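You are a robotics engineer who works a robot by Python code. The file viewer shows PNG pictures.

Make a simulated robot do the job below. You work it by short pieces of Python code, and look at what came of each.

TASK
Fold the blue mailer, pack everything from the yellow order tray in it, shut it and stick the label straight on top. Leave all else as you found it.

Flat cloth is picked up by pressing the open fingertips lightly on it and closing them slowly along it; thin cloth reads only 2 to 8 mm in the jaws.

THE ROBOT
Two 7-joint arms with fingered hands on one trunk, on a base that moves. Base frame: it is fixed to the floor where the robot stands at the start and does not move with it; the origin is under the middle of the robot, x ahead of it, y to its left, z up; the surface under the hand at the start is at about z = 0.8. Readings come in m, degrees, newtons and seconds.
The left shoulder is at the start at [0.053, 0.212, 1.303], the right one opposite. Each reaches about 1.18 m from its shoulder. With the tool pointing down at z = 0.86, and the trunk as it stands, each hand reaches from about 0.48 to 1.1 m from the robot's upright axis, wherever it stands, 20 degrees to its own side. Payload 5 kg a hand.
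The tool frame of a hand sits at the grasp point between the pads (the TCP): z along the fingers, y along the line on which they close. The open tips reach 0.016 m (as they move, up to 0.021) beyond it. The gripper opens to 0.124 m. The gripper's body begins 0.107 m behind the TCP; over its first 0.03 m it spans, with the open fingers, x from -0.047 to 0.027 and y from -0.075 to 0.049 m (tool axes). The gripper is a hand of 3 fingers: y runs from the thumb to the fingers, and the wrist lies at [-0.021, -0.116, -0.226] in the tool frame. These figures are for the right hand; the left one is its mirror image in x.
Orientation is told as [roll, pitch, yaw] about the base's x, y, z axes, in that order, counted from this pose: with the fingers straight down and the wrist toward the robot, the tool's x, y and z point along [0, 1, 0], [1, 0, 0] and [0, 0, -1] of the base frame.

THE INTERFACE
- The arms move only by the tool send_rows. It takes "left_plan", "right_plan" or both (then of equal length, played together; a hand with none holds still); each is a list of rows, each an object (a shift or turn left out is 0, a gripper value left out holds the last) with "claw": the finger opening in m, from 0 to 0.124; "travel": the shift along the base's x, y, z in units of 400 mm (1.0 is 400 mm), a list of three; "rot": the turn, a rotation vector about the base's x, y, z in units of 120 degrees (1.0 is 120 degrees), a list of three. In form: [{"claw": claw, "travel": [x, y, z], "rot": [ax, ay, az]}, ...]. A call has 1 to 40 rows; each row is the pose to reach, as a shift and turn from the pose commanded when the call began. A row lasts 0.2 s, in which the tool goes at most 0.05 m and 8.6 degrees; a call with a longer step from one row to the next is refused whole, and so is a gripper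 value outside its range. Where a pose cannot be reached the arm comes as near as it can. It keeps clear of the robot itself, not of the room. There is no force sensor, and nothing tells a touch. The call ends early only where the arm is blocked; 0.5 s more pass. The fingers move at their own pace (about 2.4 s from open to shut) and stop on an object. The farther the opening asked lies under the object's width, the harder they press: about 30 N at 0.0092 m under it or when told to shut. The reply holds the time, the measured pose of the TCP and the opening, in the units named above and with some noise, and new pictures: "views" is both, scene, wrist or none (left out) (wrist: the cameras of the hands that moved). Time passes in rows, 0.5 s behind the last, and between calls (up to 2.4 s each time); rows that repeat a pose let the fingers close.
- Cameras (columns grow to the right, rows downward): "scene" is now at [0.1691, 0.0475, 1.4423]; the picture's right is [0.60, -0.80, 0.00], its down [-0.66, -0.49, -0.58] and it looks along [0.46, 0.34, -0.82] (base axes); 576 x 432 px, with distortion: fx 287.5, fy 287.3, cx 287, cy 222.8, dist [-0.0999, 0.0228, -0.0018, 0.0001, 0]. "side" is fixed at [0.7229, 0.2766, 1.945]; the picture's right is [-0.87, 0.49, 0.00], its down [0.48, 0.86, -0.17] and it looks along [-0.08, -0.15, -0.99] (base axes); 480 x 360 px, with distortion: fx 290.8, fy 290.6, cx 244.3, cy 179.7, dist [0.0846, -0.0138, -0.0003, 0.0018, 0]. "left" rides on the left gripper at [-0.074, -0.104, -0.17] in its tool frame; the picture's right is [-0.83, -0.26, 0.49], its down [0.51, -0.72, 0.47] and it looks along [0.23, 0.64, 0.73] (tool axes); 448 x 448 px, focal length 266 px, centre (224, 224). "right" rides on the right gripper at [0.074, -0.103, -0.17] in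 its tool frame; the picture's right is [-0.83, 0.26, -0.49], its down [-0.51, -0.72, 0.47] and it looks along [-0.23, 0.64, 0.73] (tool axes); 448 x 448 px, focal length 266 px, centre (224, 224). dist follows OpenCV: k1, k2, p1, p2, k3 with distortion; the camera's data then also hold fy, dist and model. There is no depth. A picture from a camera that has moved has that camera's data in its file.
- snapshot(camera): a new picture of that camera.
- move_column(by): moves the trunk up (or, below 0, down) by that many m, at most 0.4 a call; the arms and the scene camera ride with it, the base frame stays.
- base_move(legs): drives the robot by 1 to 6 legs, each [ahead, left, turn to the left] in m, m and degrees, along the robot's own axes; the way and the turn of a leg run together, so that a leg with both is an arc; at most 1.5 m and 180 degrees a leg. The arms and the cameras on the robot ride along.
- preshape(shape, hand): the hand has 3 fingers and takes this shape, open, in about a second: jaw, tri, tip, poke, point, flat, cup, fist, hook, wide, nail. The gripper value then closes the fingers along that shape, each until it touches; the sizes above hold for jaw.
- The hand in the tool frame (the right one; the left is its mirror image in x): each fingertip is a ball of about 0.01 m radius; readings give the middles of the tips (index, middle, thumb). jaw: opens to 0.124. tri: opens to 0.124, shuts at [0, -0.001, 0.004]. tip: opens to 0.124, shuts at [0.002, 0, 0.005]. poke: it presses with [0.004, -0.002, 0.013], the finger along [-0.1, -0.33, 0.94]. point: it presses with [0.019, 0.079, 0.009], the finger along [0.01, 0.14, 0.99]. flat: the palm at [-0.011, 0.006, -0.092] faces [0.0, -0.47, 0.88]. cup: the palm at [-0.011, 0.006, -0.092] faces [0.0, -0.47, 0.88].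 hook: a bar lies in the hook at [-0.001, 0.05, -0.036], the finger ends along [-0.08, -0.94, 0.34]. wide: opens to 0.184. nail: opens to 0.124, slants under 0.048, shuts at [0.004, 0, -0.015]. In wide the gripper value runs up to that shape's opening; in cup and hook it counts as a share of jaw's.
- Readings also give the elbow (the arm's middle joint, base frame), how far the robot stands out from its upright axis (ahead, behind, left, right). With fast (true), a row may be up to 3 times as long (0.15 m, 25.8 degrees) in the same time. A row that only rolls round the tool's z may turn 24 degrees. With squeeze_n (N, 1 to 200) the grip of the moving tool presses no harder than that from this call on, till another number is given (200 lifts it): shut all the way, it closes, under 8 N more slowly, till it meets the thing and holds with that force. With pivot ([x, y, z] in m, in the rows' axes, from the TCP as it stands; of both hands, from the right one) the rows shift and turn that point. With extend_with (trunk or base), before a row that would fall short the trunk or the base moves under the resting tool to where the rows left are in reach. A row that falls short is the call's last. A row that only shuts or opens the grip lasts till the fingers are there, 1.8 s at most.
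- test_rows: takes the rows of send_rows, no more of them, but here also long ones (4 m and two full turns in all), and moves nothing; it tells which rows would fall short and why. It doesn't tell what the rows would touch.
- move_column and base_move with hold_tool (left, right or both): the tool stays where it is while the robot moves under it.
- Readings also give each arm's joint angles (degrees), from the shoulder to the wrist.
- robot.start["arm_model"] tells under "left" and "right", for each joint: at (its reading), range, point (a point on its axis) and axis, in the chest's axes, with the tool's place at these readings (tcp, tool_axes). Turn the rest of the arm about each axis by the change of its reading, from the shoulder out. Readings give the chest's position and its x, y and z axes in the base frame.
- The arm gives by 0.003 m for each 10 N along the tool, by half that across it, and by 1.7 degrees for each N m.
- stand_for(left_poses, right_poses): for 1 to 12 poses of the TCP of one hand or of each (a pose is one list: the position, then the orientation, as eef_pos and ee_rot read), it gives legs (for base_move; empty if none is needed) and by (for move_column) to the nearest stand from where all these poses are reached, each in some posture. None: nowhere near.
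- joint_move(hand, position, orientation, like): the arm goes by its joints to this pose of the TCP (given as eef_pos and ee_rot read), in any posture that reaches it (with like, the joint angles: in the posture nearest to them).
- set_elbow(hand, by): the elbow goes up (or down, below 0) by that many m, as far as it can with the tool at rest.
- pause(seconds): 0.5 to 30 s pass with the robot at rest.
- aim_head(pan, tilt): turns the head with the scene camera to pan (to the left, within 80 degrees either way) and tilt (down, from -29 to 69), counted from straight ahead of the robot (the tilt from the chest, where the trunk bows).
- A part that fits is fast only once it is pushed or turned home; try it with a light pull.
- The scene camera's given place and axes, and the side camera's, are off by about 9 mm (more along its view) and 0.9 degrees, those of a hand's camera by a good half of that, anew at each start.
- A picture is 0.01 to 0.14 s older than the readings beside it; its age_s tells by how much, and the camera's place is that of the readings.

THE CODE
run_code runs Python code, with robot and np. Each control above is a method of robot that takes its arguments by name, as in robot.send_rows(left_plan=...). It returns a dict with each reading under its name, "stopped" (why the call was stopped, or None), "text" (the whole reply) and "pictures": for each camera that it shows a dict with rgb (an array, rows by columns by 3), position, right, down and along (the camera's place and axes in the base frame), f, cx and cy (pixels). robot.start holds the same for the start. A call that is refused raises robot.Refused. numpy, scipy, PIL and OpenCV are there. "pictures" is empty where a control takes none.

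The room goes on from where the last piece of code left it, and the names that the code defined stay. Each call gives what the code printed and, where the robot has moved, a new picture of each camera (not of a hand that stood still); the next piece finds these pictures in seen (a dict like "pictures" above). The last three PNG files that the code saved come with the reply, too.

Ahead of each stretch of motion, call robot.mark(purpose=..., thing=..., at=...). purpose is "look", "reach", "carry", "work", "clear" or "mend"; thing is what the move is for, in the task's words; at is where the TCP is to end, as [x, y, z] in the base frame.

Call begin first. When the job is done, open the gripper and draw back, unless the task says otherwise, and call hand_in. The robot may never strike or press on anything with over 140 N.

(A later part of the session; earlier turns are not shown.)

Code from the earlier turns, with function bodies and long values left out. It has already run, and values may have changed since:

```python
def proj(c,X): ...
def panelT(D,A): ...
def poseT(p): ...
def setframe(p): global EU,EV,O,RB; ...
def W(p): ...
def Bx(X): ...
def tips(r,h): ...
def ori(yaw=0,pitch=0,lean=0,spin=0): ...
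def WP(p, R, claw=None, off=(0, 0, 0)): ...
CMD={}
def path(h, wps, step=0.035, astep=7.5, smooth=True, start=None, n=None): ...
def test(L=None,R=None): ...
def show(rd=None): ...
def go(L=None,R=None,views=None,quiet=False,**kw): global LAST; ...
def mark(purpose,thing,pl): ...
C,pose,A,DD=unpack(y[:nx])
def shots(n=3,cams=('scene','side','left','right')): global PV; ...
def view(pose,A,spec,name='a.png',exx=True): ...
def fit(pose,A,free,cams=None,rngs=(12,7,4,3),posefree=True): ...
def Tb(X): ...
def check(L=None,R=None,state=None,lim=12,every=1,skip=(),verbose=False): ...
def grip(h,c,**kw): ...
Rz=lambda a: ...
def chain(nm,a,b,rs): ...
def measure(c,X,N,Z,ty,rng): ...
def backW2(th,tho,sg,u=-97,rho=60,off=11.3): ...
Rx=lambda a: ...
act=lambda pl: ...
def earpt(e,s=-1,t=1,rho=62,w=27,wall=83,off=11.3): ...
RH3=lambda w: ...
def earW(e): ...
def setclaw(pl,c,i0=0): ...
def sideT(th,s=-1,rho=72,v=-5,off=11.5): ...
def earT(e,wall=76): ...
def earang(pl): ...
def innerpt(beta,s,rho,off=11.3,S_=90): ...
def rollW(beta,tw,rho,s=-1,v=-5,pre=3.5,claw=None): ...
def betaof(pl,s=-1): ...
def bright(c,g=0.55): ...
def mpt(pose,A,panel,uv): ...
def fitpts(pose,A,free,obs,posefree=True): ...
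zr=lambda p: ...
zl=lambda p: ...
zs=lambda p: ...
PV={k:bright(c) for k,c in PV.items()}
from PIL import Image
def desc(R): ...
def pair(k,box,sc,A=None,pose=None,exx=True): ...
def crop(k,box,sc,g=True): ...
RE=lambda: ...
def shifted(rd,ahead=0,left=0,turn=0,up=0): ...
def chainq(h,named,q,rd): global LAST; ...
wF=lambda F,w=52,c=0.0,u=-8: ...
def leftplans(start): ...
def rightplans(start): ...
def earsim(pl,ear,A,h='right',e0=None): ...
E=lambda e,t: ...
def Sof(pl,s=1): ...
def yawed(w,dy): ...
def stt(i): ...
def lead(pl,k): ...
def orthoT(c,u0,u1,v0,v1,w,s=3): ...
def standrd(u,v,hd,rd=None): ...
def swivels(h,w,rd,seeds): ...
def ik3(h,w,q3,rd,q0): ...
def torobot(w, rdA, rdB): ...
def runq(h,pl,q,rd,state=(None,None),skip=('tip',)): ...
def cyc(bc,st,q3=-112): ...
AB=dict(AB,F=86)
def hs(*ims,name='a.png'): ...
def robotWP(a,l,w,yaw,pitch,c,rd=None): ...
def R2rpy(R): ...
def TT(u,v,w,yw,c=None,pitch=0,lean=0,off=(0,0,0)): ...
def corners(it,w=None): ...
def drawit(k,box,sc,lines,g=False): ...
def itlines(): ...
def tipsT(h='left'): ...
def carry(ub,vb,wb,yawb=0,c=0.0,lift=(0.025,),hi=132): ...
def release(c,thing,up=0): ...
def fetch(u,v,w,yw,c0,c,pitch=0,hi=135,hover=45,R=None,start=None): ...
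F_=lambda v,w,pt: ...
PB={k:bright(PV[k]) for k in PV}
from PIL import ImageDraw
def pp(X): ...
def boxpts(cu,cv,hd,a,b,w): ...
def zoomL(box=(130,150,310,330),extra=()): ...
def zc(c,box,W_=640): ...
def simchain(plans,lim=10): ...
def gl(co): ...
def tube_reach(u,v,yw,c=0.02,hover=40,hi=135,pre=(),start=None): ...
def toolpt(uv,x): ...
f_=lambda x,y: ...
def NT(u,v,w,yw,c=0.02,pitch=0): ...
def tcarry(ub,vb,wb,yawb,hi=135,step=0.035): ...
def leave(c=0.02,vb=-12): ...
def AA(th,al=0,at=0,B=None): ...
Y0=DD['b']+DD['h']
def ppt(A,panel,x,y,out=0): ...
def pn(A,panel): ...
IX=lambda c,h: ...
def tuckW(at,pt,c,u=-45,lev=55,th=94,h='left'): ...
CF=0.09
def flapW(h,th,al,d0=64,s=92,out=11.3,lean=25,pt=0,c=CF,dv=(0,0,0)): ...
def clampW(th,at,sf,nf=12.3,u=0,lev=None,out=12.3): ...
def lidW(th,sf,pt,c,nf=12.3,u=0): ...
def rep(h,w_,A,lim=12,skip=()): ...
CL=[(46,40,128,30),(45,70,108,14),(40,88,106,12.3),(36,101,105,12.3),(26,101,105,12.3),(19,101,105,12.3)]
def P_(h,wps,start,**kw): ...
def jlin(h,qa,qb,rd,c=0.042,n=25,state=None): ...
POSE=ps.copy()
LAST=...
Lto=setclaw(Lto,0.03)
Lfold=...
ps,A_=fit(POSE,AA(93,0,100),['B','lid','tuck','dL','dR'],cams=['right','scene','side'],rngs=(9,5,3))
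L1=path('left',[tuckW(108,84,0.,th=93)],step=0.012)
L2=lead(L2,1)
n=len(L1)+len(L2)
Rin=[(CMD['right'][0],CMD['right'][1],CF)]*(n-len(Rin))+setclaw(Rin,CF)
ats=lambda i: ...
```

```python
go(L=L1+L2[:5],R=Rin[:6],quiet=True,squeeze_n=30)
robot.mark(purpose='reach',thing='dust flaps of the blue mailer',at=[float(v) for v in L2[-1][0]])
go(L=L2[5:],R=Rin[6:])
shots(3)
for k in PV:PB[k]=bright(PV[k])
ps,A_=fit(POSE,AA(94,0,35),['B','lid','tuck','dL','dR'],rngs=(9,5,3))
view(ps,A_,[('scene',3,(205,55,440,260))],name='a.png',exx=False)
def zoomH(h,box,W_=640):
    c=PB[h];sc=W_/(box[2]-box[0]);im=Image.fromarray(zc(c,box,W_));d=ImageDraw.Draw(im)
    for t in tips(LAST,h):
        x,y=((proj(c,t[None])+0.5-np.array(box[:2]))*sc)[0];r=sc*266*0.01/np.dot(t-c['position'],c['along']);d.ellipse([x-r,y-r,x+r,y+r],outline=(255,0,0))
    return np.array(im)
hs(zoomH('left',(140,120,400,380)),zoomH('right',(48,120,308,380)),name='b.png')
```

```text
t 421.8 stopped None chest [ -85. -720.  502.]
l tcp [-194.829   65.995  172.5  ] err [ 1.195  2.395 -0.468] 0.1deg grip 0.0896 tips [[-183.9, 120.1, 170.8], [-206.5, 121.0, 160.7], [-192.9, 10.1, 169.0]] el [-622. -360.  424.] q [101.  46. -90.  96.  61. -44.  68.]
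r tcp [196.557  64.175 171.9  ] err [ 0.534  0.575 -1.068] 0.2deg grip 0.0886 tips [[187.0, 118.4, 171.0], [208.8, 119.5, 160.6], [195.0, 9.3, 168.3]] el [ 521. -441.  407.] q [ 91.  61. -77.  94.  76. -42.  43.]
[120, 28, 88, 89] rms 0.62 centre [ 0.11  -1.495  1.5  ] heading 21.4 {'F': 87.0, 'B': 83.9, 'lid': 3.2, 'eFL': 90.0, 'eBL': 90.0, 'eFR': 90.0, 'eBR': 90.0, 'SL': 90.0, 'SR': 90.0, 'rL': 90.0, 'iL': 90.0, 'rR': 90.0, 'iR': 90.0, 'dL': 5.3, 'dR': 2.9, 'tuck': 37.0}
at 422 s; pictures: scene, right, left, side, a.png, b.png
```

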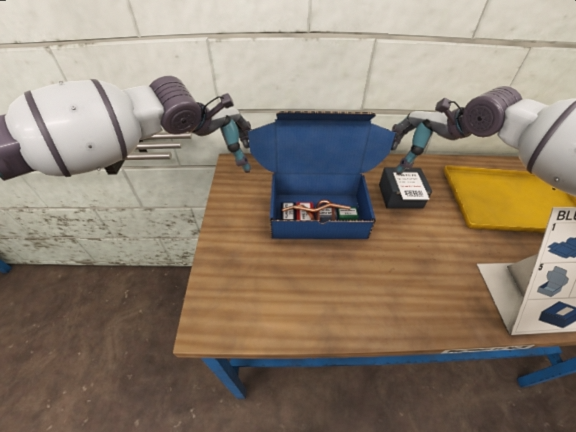

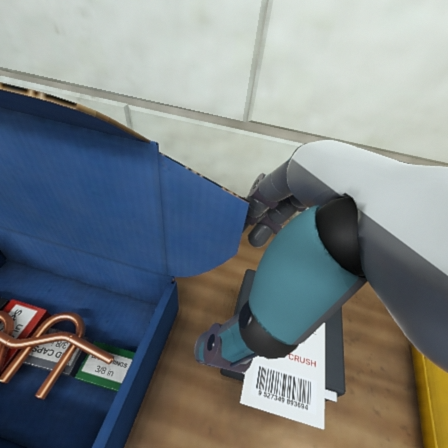

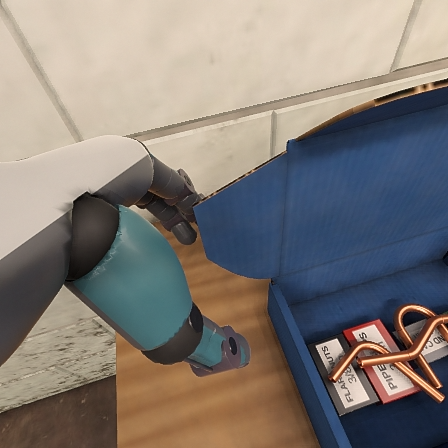

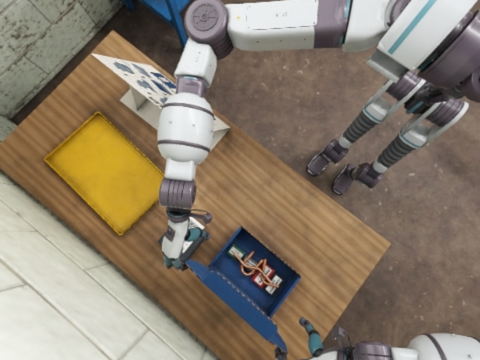

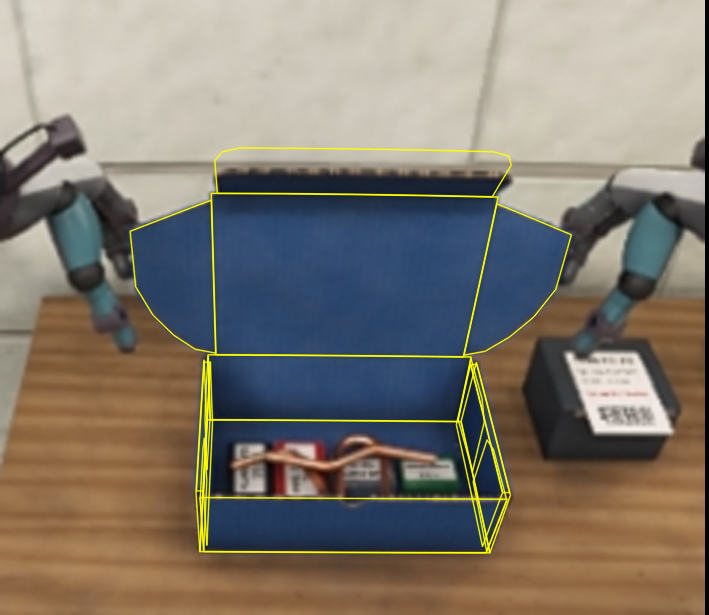

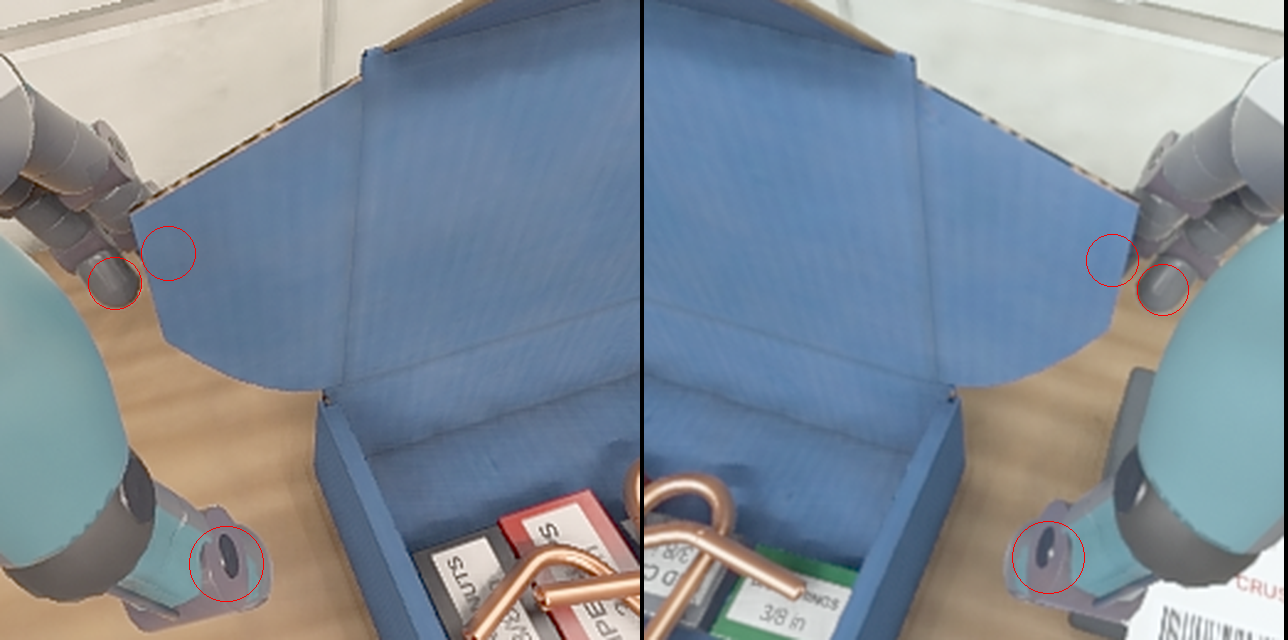

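```python
ps,A_=fit(POSE,AA(93,2,52),['B','lid','tuck'],rngs=(7,4,3))
FL1=[(92,2),(80,9),(70,20),(67,32),(71,48),(77,65),(78,82),(74,94)]
Lp=path('left',[flapW('left',*x) for x in FL1],step=0.012);Rp=path('right',[flapW('right',*x) for x in FL1],step=0.012,n=len(Lp))
print(len(Lp),len(Rp));mark('work','dust flaps of the blue mailer',Lp)
go(L=Lp,R=Rp)
shots(3)
for k in PV:PB[k]=bright(PV[k])
ps,A_=fit(POSE,AA(74,94,A_['tuck']),['B','lid','tuck','dL','dR'],rngs=(9,5,3))
view(ps,A_,[('scene',3,(205,55,440,260))],name='a.png',exx=False)
hs(zoomH('left',(140,120,448,428)),zoomH('right',(0,120,308,428)),name='b.png')
```

```text
[115, 28, 89, 89] rms 0.65 centre [ 0.584 -1.501  1.5  ] heading 21.5 {'F': 87.0, 'B': 83.9, 'lid': 3.7, 'eFL': 90.0, 'eBL': 90.0, 'eFR': 90.0, 'eBR': 90.0, 'SL': 90.0, 'SR': 90.0, 'rL': 90.0, 'iL': 90.0, 'rR': 90.0, 'iR': 90.0, 'dL': 2.0, 'dR': 2.0, 'tuck': 46.5}
12 12
t 424.8 stopped None chest [ -85. -721.  502.]
l tcp [-138.397  -32.205  158.9  ] err [1.579 0.641 1.787] 0.2deg grip 0.0912 tips [[-128.1, 23.1, 156.4], [-150.1, 22.8, 147.1], [-136.5, -88.1, 155.4]] el [-631. -374.  409.] q [ 97.  48. -89. 112.  46. -50.  85.]
r tcp [138.584 -33.289 157.7  ] err [-1.392 -0.444  0.587] 0.2deg grip 0.0895 tips [[128.9, 21.9, 156.5], [150.8, 22.0, 146.4], [137.1, -89.3, 154.8]] el [ 546. -477.  413.] q [ 89.  66. -79. 111.  61. -42.  62.]
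[1, 0, 8, 9] rms 0.66 centre [ 1.736 -0.411  1.5  ] heading 21.6 {'F': 87.0, 'B': 78.7, 'lid': 24.8, 'eFL': 90.0, 'eBL': 90.0, 'eFR': 90.0, 'eBR': 90.0, 'SL': 90.0, 'SR': 90.0, 'rL': 90.0, 'iL': 90.0, 'rR': 90.0, 'iR': 90.0, 'dL': 94.0, 'dR': 94.0, 'tuck': 46.5}
at 425 s; pictures: scene, right, left, side, a.png, b.png
```

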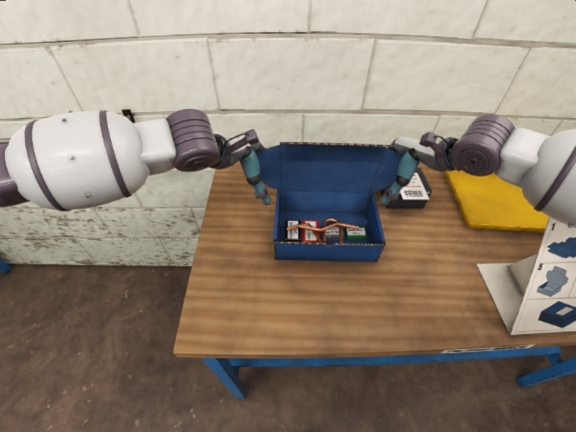

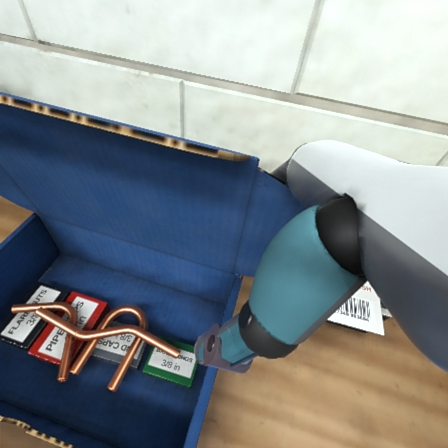

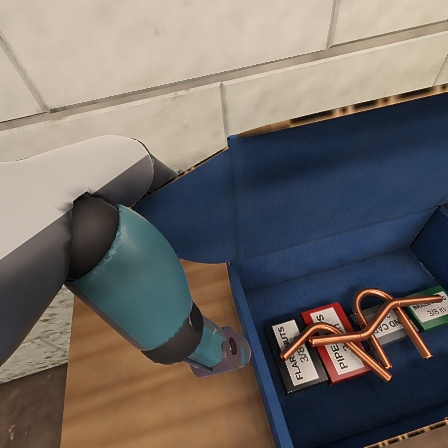

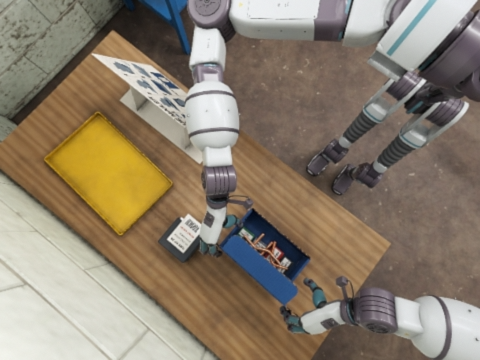

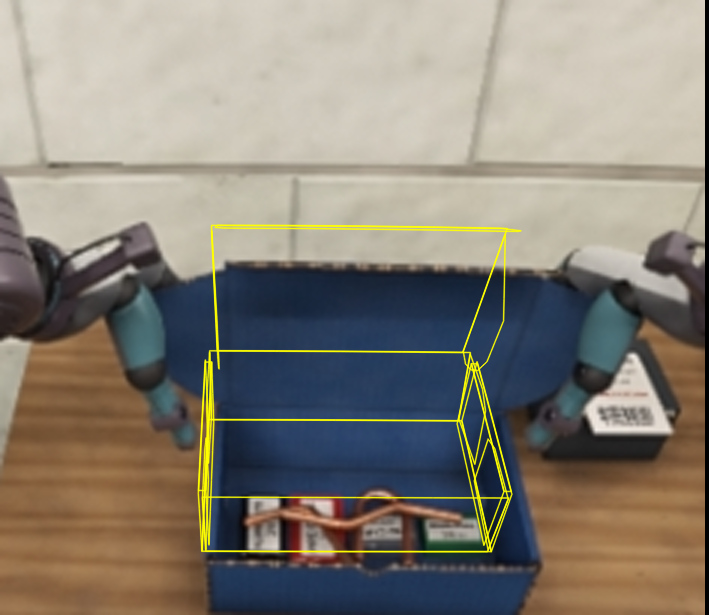

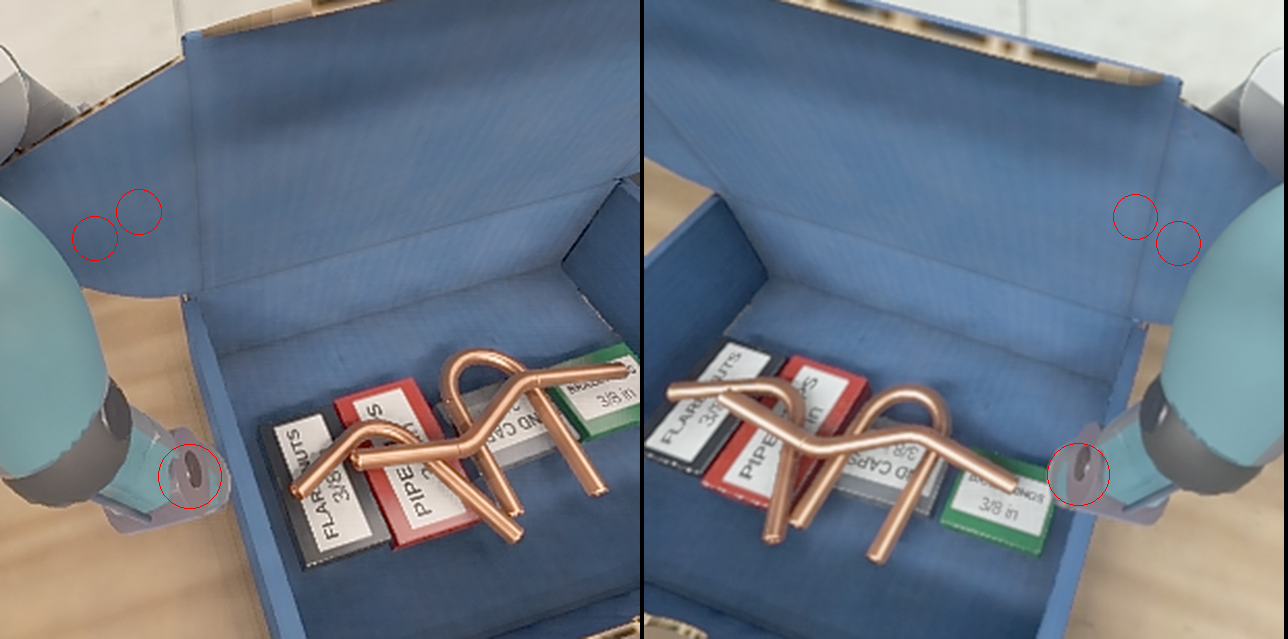

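```python
ps=POSE.copy();ps[:3]=W((8,-72,1.5))
ps,A_=fit(ps,AA(86,8,46),['B','lid','tuck','dL','dR','F'],rngs=(14,9,5,3))
view(ps,A_,[('scene',4,(235,115,420,280)),('side',4,(190,185,335,330))],name='a.png',exx=False)
view(ps,A_,[('left',1.5,(0,0,448,448)),('right',1.5,(0,0,448,448))],name='b.png',exx=False)
```

```text
[104, 21, 80, 95] rms 0.77 centre [ 13.227 -72.694   1.5  ] heading 20.1 {'F': 86.3, 'B': 86.6, 'lid': 11.7, 'eFL': 90.0, 'eBL': 90.0, 'eFR': 90.0, 'eBR': 90.0, 'SL': 90.0, 'SR': 90.0, 'rL': 90.0, 'iL': 90.0, 'rR': 90.0, 'iR': 90.0, 'dL': 2.5, 'dR': -7.7, 'tuck': 42.8}
at 425 s; pictures: a.png, b.png
```

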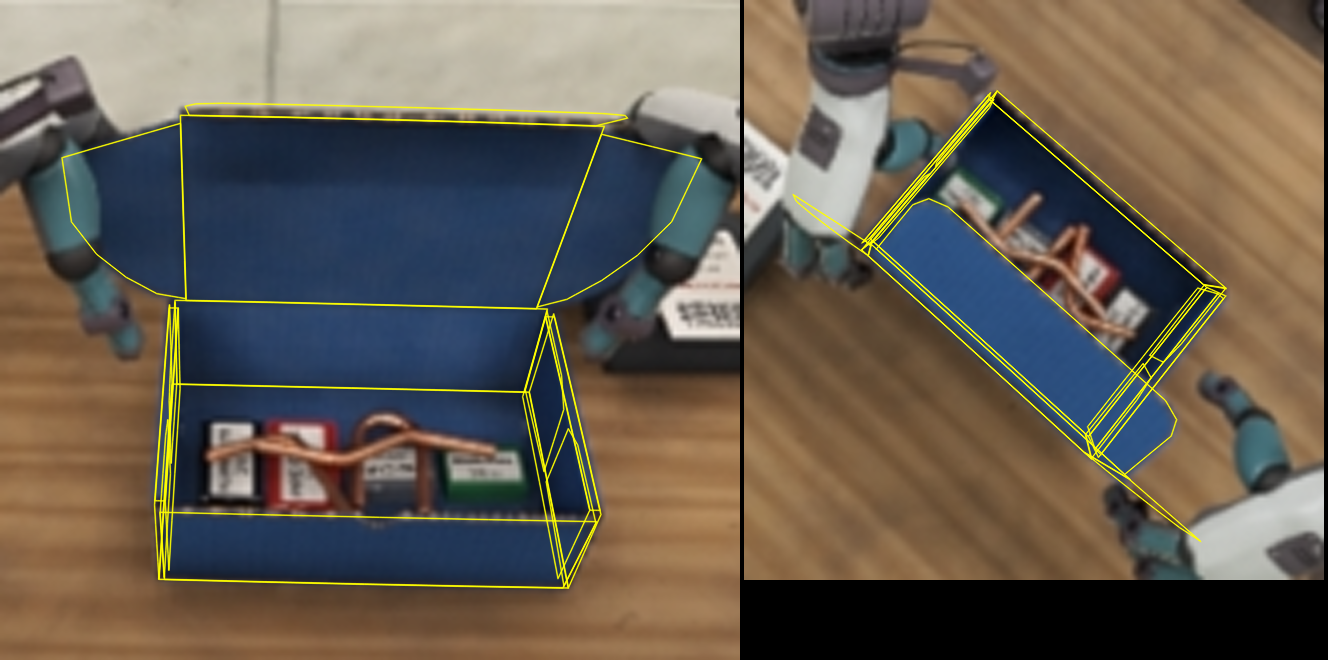

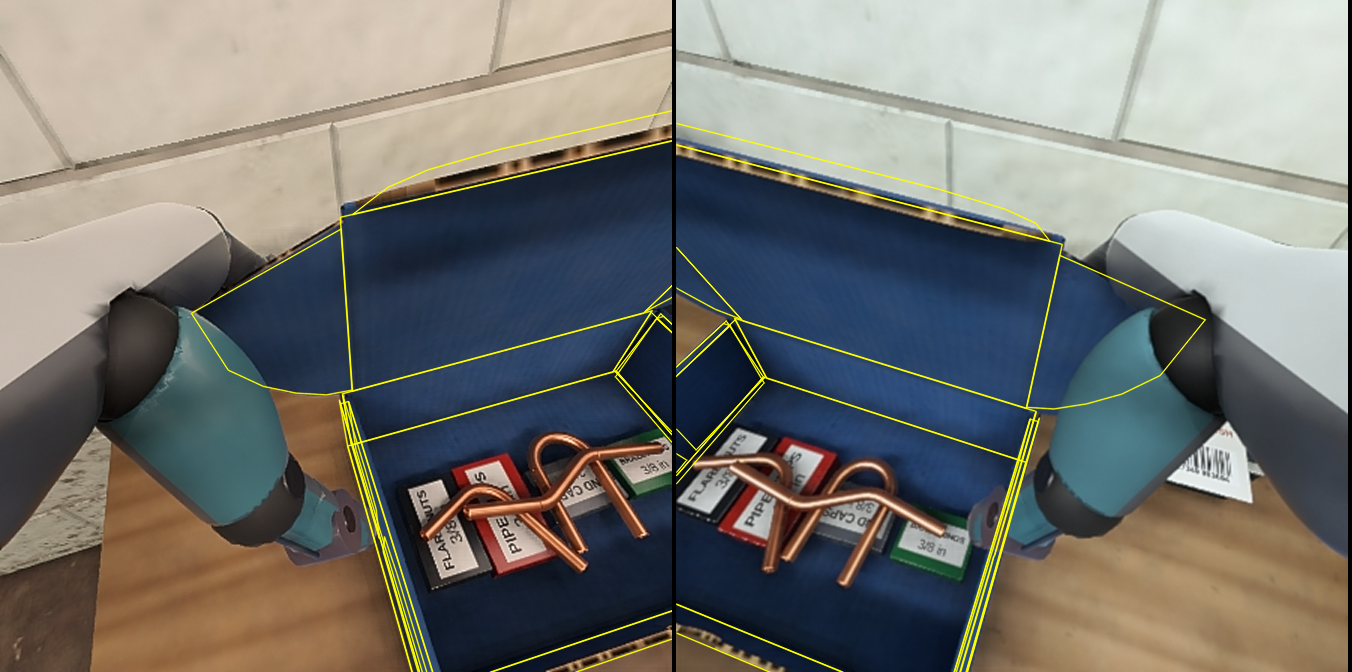

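```python
POSE=ps.copy();setframe(POSE)
def pinchW(h,th,al,d,c=0.0,yaw=15,s=102,out=10.5,dv=(0,0,0),lean=25):
    sg=1 if h=='right' else -1
    p=ppt(AA(th,al),'dR' if sg>0 else 'dL',sg*(DD['al']+d),Y0+s,out)+np.array(dv)*[sg,1,1]
    return WP(p,ori(yaw=-sg*yaw,lean=sg*lean),c,(8*sg,10.5,5))
pls={}
for h in('left','right'):
    sg=1 if h=='right' else -1;b=Bx(CMD[h][0])
    pls[h]=path(h,[WP(b+(sg*14,26,4),CMD[h][1],0.08),pinchW(h,93,0,64,0.04)],step=0.018,n=6)
    print(h,b.round(),Bx(pls[h][-1][0]).round(),rep(h,pinchW(h,93,0,64,0.002),AA(93,0,48),skip=('tip',),lim=8))
    for th,al,d,yw in[(86,30,64,18),(86,60,62,14),(84,97,60,0),(37,97,60,0)]: print('  ',th,al,rep(h,pinchW(h,th,al,d,0.002,yaw=yw),AA(th,al,48),lim=8,skip=('ixtip',)))
check(L=pls['left'],R=pls['right'],state=(POSE,AA(93,0,48)),lim=30,skip=('ix','md'),verbose=5)
```

```text
left [-154.   37.  157.] [-192.   97.  184.] {}
   86 30 {'dL': (-1, 'thtip')}
   86 60 {'dL': (1, 'thtip')}
   84 97 {'dL': (0, 'ixdip')}
   37 97 {'lid': (8, 'ixpip'), 'eFL': (3, 'thtip'), 'SL': (0, 'thtip'), 'iL': (1, 'thtip'), 'dL': (-1, 'ixdip')}
right [126.  42. 157.] [192.  97. 184.] {}
   86 30 {'dR': (-1, 'thtip')}
   86 60 {'dR': (1, 'thtip')}
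   84 97 {'dR': (0, 'ixdip')}
   37 97 {'lid': (8, 'ixpip'), 'eFR': (3, 'thtip'), 'SR': (0, 'thtip'), 'iR': (1, 'thtip'), 'dR': (-1, 'ixdip')}
0  l q[ 98  47 -90 109  48 -49  83] el[-302   30  409] r q[ 89  65 -79 108  63 -42  60] el[869 -88 411] l:palm-dL 30 r:palm-dR 16
1  l:palm-dL 28 r:palm-dR 15
2  r:palm-dR 21
4  l:thtip-dL 30 r:thtip-dR 28
5  l q[ 99  46 -87 107  44 -58  94] el[-294   39  415] r q[ 90  66 -77 107  54 -48  76] el[874 -95 418] l:thtip-dL 20 r:thtip-dR 20
at 425 s; pictures: none, as the robot has not moved
```

```python
robot.mark(purpose='mend',thing='dust flaps of the blue mailer',at=[float(v) for v in pls['left'][-1][0]])
go(L=pls['left'],R=pls['right'])
shots(4)
for k in PV:PB[k]=bright(PV[k])
ps,A_=fit(POSE,AA(93,2,50),['B','lid','tuck','dL','dR'],rngs=(9,5,3))
fit(ps,A_,['B','lid','dL','dR'],cams=['left','right'],rngs=(4,3))
view(ps,A_,[('left',2.2,(150,60,448,400)),('right',2.2,(0,60,298,400))],name='a.png',exx=False)
hs(zoomH('left',(140,140,340,340)),zoomH('right',(108,140,308,340)),name='b.png')
```

```text
t 426.5 stopped None chest [ -86. -650.  500.]
l tcp [-191.457   95.592  183.7  ] err [ 0.92  -1.076 -0.648] 0.4deg grip 0.0426 tips [[-190.0, 127.8, 183.3], [-209.9, 122.6, 172.6], [-182.7, 66.1, 180.6]] el [-634. -302.  413.] q [ 98.  46. -87. 107.  44. -58.  94.]
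r tcp [193.801  96.657 186.5  ] err [ 1.424 -0.011  2.152] 0.1deg grip 0.0451 tips [[192.6, 128.0, 185.1], [213.9, 125.1, 174.9], [183.2, 64.6, 183.3]] el [ 540. -395.  413.] q [ 89.  66. -75. 107.  55. -49.  75.]
[116, 12, 68, 67] rms 0.63 centre [ 0.241 -0.178  1.5  ] heading 19.8 {'F': 87.0, 'B': 86.3, 'lid': 3.9, 'eFL': 90.0, 'eBL': 90.0, 'eFR': 90.0, 'eBR': 90.0, 'SL': 90.0, 'SR': 90.0, 'rL': 90.0, 'iL': 90.0, 'rR': 90.0, 'iR': 90.0, 'dL': 4.5, 'dR': 4.0, 'tuck': 49.5}
[67, 67] rms 0.73 centre [ 0.244 -0.182  1.5  ] heading 19.8 {'F': 87.0, 'B': 86.5, 'lid': 3.6, 'eFL': 90.0, 'eBL': 90.0, 'eFR': 90.0, 'eBR': 90.0, 'SL': 90.0, 'SR': 90.0, 'rL': 90.0, 'iL': 90.0, 'rR': 90.0, 'iR': 90.0, 'dL': 4.4, 'dR': 3.7, 'tuck': 49.5}
at 427 s; pictures: scene, right, left, side, a.png, b.png
```

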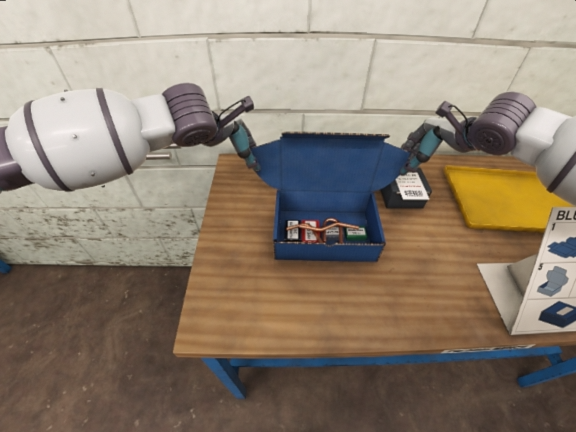

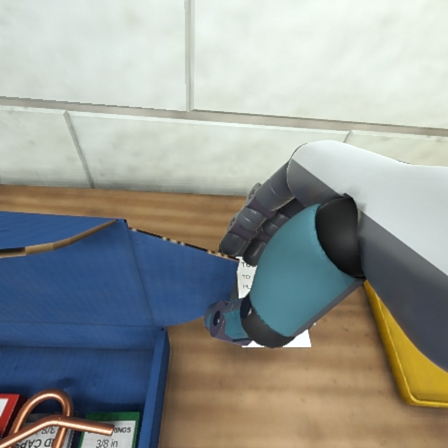

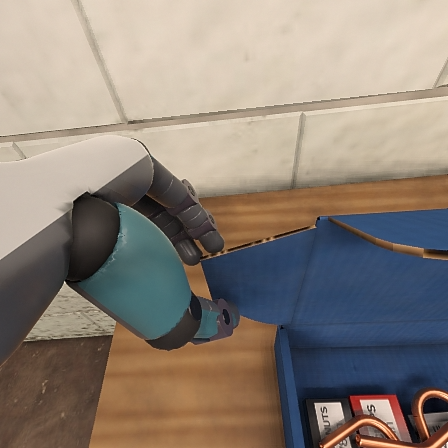

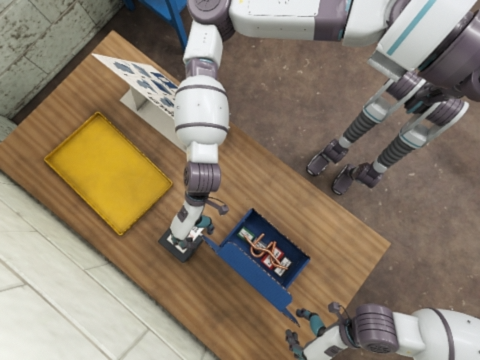

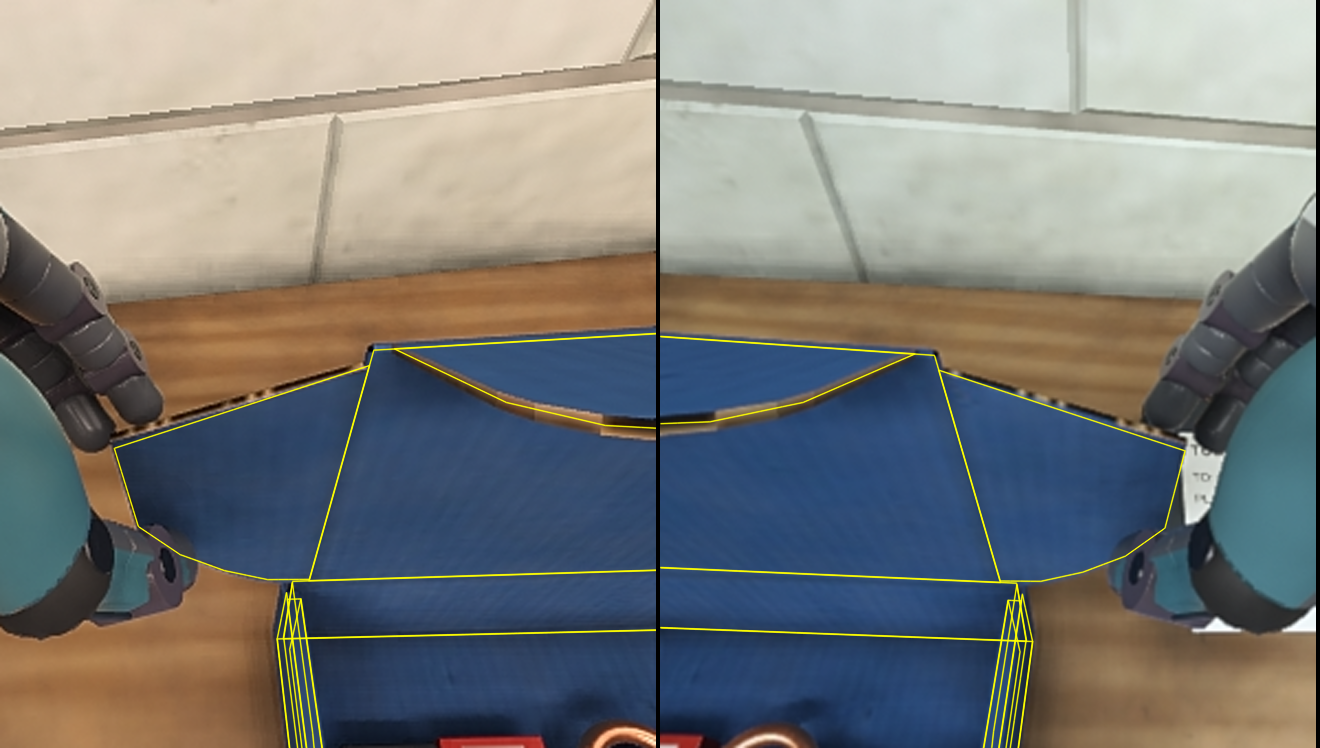

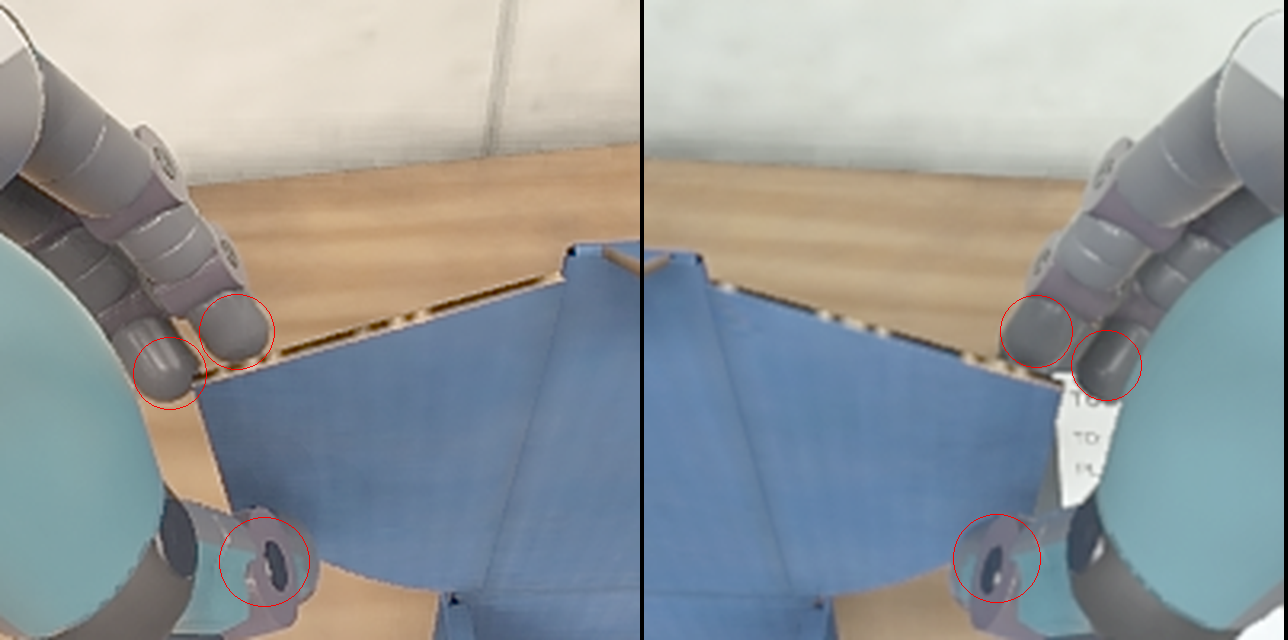

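```python
POSE=ps.copy();setframe(POSE);AB.update(B=86,lid=4)
pls={h:[pinchW(h,90,4,63,0.0)] for h in('left','right')}
robot.mark(purpose='work',thing='dust flaps of the blue mailer',at=[float(v) for v in pinchW('left',84,97,60,yaw=0)[0]])
go(L=pls['left']*2+[pls['left'][0]]*3,R=pls['right']*5,squeeze_n=8)
FL2=[(88,14,63,17),(87,28,63,20),(87,45,62,20)]
for h in pls: pls[h]=path(h,[pinchW(h,th,al,d,0.0,yaw=yw) for th,al,d,yw in FL2],step=0.01,n=6)
go(L=pls['left'],R=pls['right'])
shots(3)
for k in PV:PB[k]=bright(PV[k])
ps,A_=fit(POSE,AA(87,45,50),['B','lid','tuck','dL','dR'],rngs=(12,7,4,3))
view(ps,A_,[('left',2.2,(150,60,448,400)),('right',2.2,(0,60,298,400))],name='a.png',exx=False)
```

```text
t 428.0 stopped None chest [ -84. -649.  501.]
l tcp [-191.253   86.114  183.1  ] err [ 0.703  0.595 -2.048] 0.4deg grip 0.0048 tips [[-184.7, 97.0, 180.3], [-205.1, 93.8, 172.3], [-185.0, 70.8, 179.8]] el [-632. -308.  409.] q [ 98.  47. -86. 109.  44. -59.  94.]
r tcp [192.162  84.958 185.1  ] err [ 0.207 -0.562 -0.048] 0.1deg grip 0.0081 tips [[185.7, 98.8, 183.8], [206.9, 93.4, 173.5], [186.5, 69.2, 183.3]] el [ 545. -404.  417.] q [ 88.  67. -75. 109.  54. -49.  77.]
t 429.9 stopped None chest [ -84. -650.  501.]
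l tcp [-182.477   38.201  183.6  ] err [-3.954  0.969  0.498] 0.3deg grip 0.0001 tips [[-175.4, 48.2, 181.6], [-195.5, 37.8, 172.9], [-177.6, 26.4, 180.6]] el [-641. -316.  404.] q [ 97.  48. -86. 117.  38. -67. 105.]
r tcp [184.605  36.553 183.7  ] err [ 6.082 -0.679  0.598] 0.5deg grip 0.0001 tips [[179.8, 52.7, 183.3], [197.5, 33.3, 173.4], [181.7, 31.2, 181.8]] el [ 561. -431.  419.] q [ 86.  71. -75. 118.  45. -54.  90.]
[68, 17, 43, 39] rms 0.62 centre [ 1.993 -1.321  1.5  ] heading 20.1 {'F': 87.0, 'B': 103.0, 'lid': -11.5, 'eFL': 90.0, 'eBL': 90.0, 'eFR': 90.0, 'eBR': 90.0, 'SL': 90.0, 'SR': 90.0, 'rL': 90.0, 'iL': 90.0, 'rR': 90.0, 'iR': 90.0, 'dL': 26.8, 'dR': 23.3, 'tuck': 49.2}
at 430 s; pictures: scene, right, left, side, a.png
```

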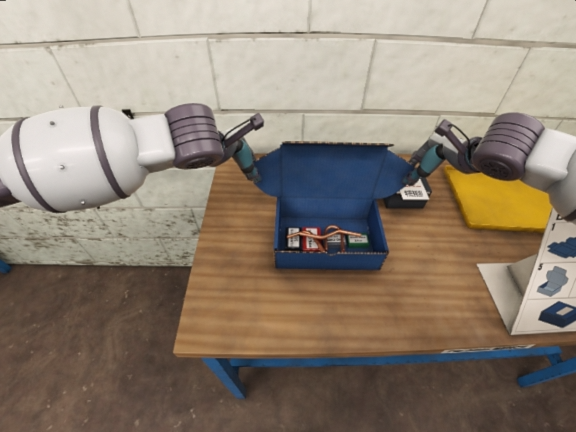

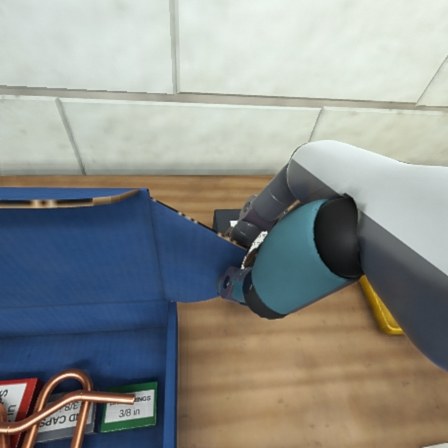

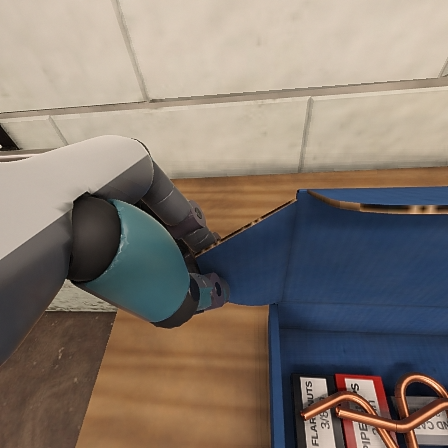

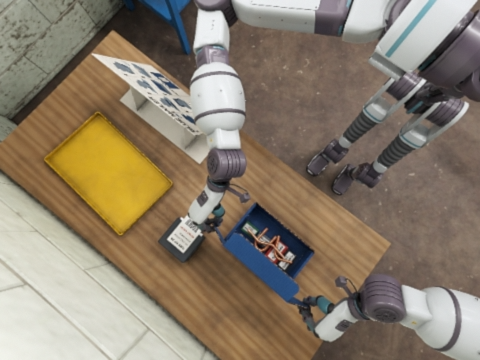

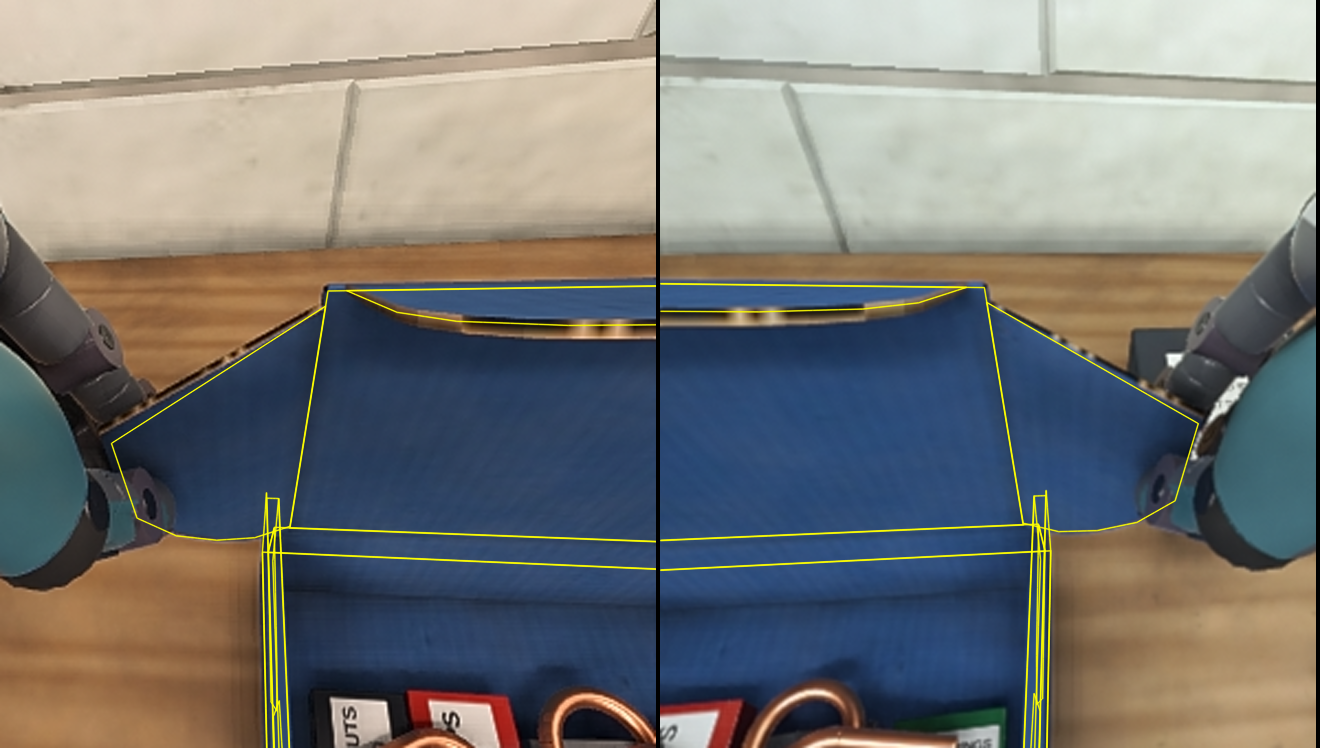

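```python
r=robot.snapshot(camera='scene');print([k for k in r if k!='pictures'])
try: show(r)
except Exception as e: print(e)
ps=POSE.copy();ps[:3]=W((2,-24,1.5))
ps,A_=fit(ps,AA(88,25,50),['B','lid','tuck','dL','dR'],rngs=(9,5,3))
view(ps,A_,[('scene',4,(235,115,420,280)),('side',4,(190,185,335,330))],name='a.png',exx=False)
hs(zoomH('left',(150,170,300,320)),zoomH('right',(148,170,298,320)),name='b.png')
print(LAST['text'])
```

```text
['stopped', 'text', 'taken']
't'
[107, 22, 64, 68] rms 0.61 centre [  1.964 -25.679   1.5  ] heading 20.0 {'F': 87.0, 'B': 86.4, 'lid': 5.1, 'eFL': 90.0, 'eBL': 90.0, 'eFR': 90.0, 'eBR': 90.0, 'SL': 90.0, 'SR': 90.0, 'rL': 90.0, 'iL': 90.0, 'rR': 90.0, 'iR': 90.0, 'dL': 28.3, 'dR': 23.6, 'tuck': 49.9}
t: 429.9
left_eef_pos: [0.6775, 0.5609, 0.9841]
left_ee_rot: [-24.8, -0.2, 40.0]
left_gripper_width: 0.0001
left_shape: jaw
left_fingertips: [[-0.0083, 0.0069, 0.0061], [0.0157, 0.0041, 0.0046], [0.0008, -0.0128, 0.0029]]
left_joint angles: [96.6, 47.8, -86.5, 116.9, 37.6, -66.7, 104.7]
left_elbow: [0.1891, 0.8721, 1.2048]
right_eef_pos: [0.8004, 0.215, 0.9842]
right_ee_rot: [24.8, 0.0, -0.6]
right_gripper_width: 0.0001
right_shape: jaw
right_fingertips: [[0.009, 0.0135, 0.0046], [-0.0163, 0.0014, 0.0038], [0.0, -0.006, 0.0021]]
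right_joint angles: [86.1, 70.6, -74.8, 117.8, 45.2, -54.5, 89.5]
right_elbow: [0.4879, -0.2973, 1.2194]
left joints allow a turn about the tool's z of: [60.0, -90.0]
right joints allow a turn about the tool's z of: [110.0, -40.0]
trunk travel left (down, up): [-0.483, 0.08]
robot x, y, heading: [0.028, 0.22, 22.3]
stands out: [0.777, 0.26, 0.62, 0.737]
chest position: [0.063, 0.2348, 1.3015]
chest axes: [[0.8597, 0.3502, -0.3719], [-0.3772, 0.9261, 0.0], [0.3445, 0.1403, 0.9283]]
head pan, tilt: [0.0, 50.1]
at 430 s; pictures: a.png, b.png
```

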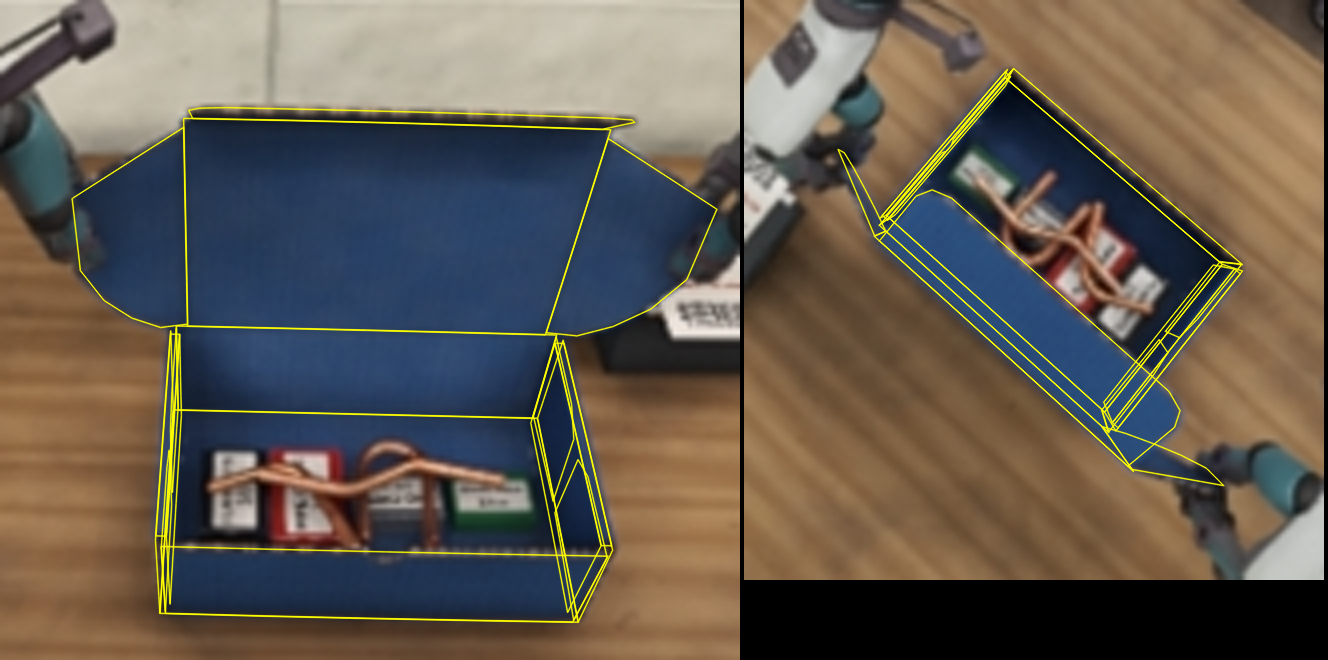

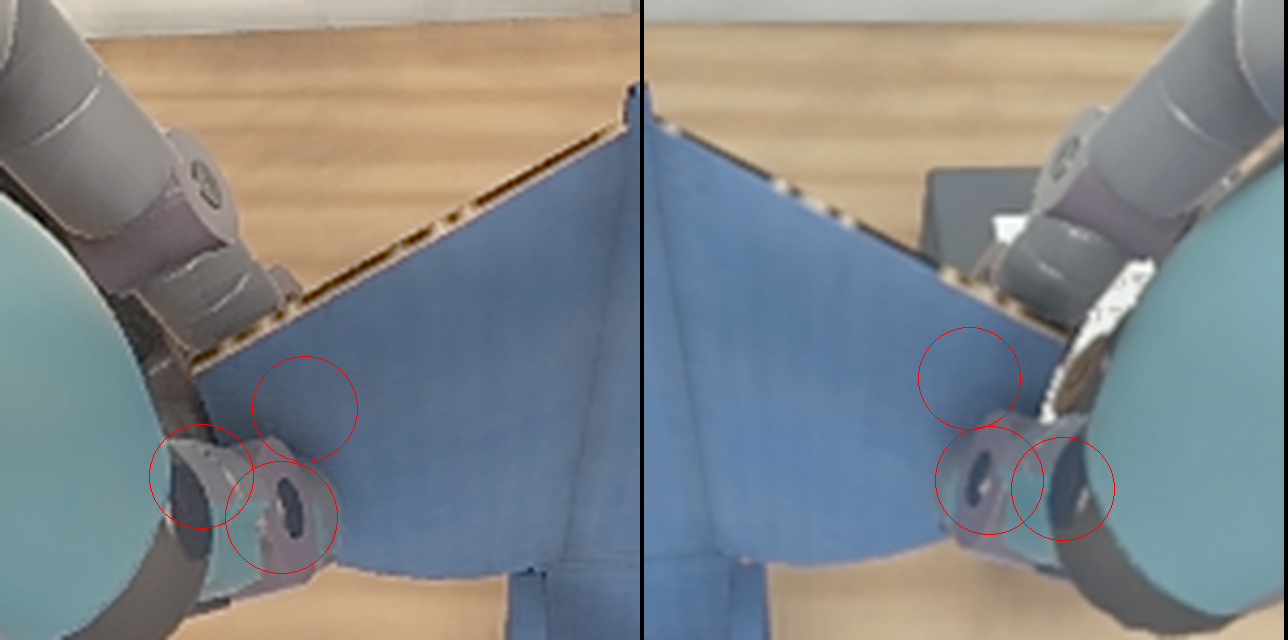

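```python
POSE=ps.copy();setframe(POSE);print(Tb(POSE[:3]))
for h,k,sg in(('left','dL',-1),('right','dR',1)):
    Mi=np.linalg.inv(poseT(POSE)@panelT(DD,A_)[k]);X=tips(LAST,h)@Mi[:3,:3].T+Mi[:3,3]
    print(h,'d,s,out',np.c_[sg*X[:,0]-DD['al'],X[:,1]-Y0,-X[:,2]].round(1).tolist())
FL3=[(88,36,61,30),(88,52,61,44),(88,70,61,58)]
pls={h:path(h,[pinchW(h,th,al,d,0.0,yaw=yw,s=100) for th,al,d,yw in FL3],step=0.01,n=8) for h in('left','right')}
check(L=pls['left'],R=pls['right'],state=lambda i:(POSE,AA(88,30+i*40/7,50)),lim=6,skip=('tip',),verbose=7)
test(L=pls['left'],R=pls['right'])
FL4=[(87,80,60,40,0.014),(85,90,60,18,0.014),(80,96,60,0,0.014),(60,96,60,0,0.014),(38,96,60,0,0.014)]
def ixW(h,th,al,d,yaw,c,s=100,out=11.3,dv=(0,0,0),lean=27,pt=0):
    sg=1 if h=='right' else -1
    p=ppt(AA(th,al),'dR' if sg>0 else 'dL',sg*(DD['al']+d),Y0+s,out)+np.array(dv)*[sg,1,1]
    return WP(p,ori(yaw=-sg*yaw,lean=sg*lean,pitch=pt),c,(8.5*sg,c*500+10,4.8))
q={h:np.array(LAST[h+'_joint angles']) for h in pls}
for h in pls:
    p4=path(h,[ixW(h,*x) for x in FL4],step=0.012,start=pls[h][-1])
    q[h],m=runq(h,pls[h]+p4,q[h],LAST);print(h,m,q[h].round())
    for x in FL4: print('  ',x,rep(h,ixW(h,*x),AA(x[0],x[1],50),lim=8,skip=('ixtip',)))
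Rto=P_('right',[ixW('right',38,96,60,0,0.03,dv=(18,0,25)),WP((140,-45,215),ori(lean=15,pitch=-5),CF),WP((20,-38,225),ori(pitch=-8),CF),clampW(38,50,122,25)[0]],p4[-1])
Rcl=P_('right',[clampW(*x)[0] for x in CL[2:]]+[lidW(10,105,22,0.105),lidW(0,105,22,0.105)],Rto[-1],step=0.012)
qq=q['right']
for nm,pl_ in[('to',Rto),('cl',Rcl)]:
    qq,m=runq('right',pl_,qq,LAST);print('R',nm,m,qq.round())
```

```text
[348.489 293.936   1.5  ]
left d,s,out [[55.2, 100.0, 13.6], [77.9, 91.5, 13.9], [67.5, 99.6, -4.5]]
right d,s,out [[55.8, 101.6, 12.5], [79.8, 92.2, 1.4], [66.0, 100.7, -6.5]]
0  l q[ 96  47 -86 118  36 -71 110] el[-299   30  400] r q[ 85  70 -75 120  42 -58  96] el[ 888 -129  416] l:thip-dL 5
1  l:thip-dL 6
2  l:thip-dL 5 r:thip-dR 6
3  l:thip-dL 6
4  l:thip-dL 6
5  l:thip-dL 6
7  l q[  93   33  -85  120   32 -107  142] el[-205   90  361] r q[ 84  59 -74 127  30 -96 131] el[843 -61 374]
every row is in reach
left fingertips at the last pose, as now bent (base frame): [[0.661, 0.517, 0.98], [0.638, 0.52, 0.971], [0.647, 0.501, 0.978]]
right fingertips at the last pose, as now bent (base frame): [[0.767, 0.233, 0.981], [0.745, 0.222, 0.971], [0.747, 0.238, 0.98]]
left margin 7(j6) |q6|min 50 el_w 361..410 {}  [ 90.  51. -93. 123.  31. -51.  97.]
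   (87, 80, 60, 40, 0.014) {}
   (85, 90, 60, 18, 0.014) {}
   (80, 96, 60, 0, 0.014) {'dL': (2, 'ixdip')}
   (60, 96, 60, 0, 0.014) {'dL': (2, 'ixdip')}
   (38, 96, 60, 0, 0.014) {'eFL': (4, 'thtip'), 'SL': (0, 'thtip'), 'iL': (3, 'thtip'), 'dL': (2, 'ixdip')}
right margin 14(j4) |q6|min 35 el_w 374..429 {}  [ 79.  75. -82. 123.  44. -35.  77.]
   (87, 80, 60, 40, 0.014) {}
   (85, 90, 60, 18, 0.014) {}
   (80, 96, 60, 0, 0.014) {'dR': (2, 'ixdip')}
   (60, 96, 60, 0, 0.014) {'dR': (2, 'ixdip')}
   (38, 96, 60, 0, 0.014) {'eFR': (4, 'thtip'), 'SR': (0, 'thtip'), 'iR': (3, 'thtip'), 'dR': (2, 'ixdip')}
R to margin 16(j4) |q6|min 34 el_w 407..447 {}  [ 97.  49. -83. 127.  47. -86.  80.]
R cl margin 9(j4) |q6|min 83 el_w 318..402 {}  [ 81.  50. -96. 134.  -5. -85.  96.]
at 430 s; pictures: scene, side
```

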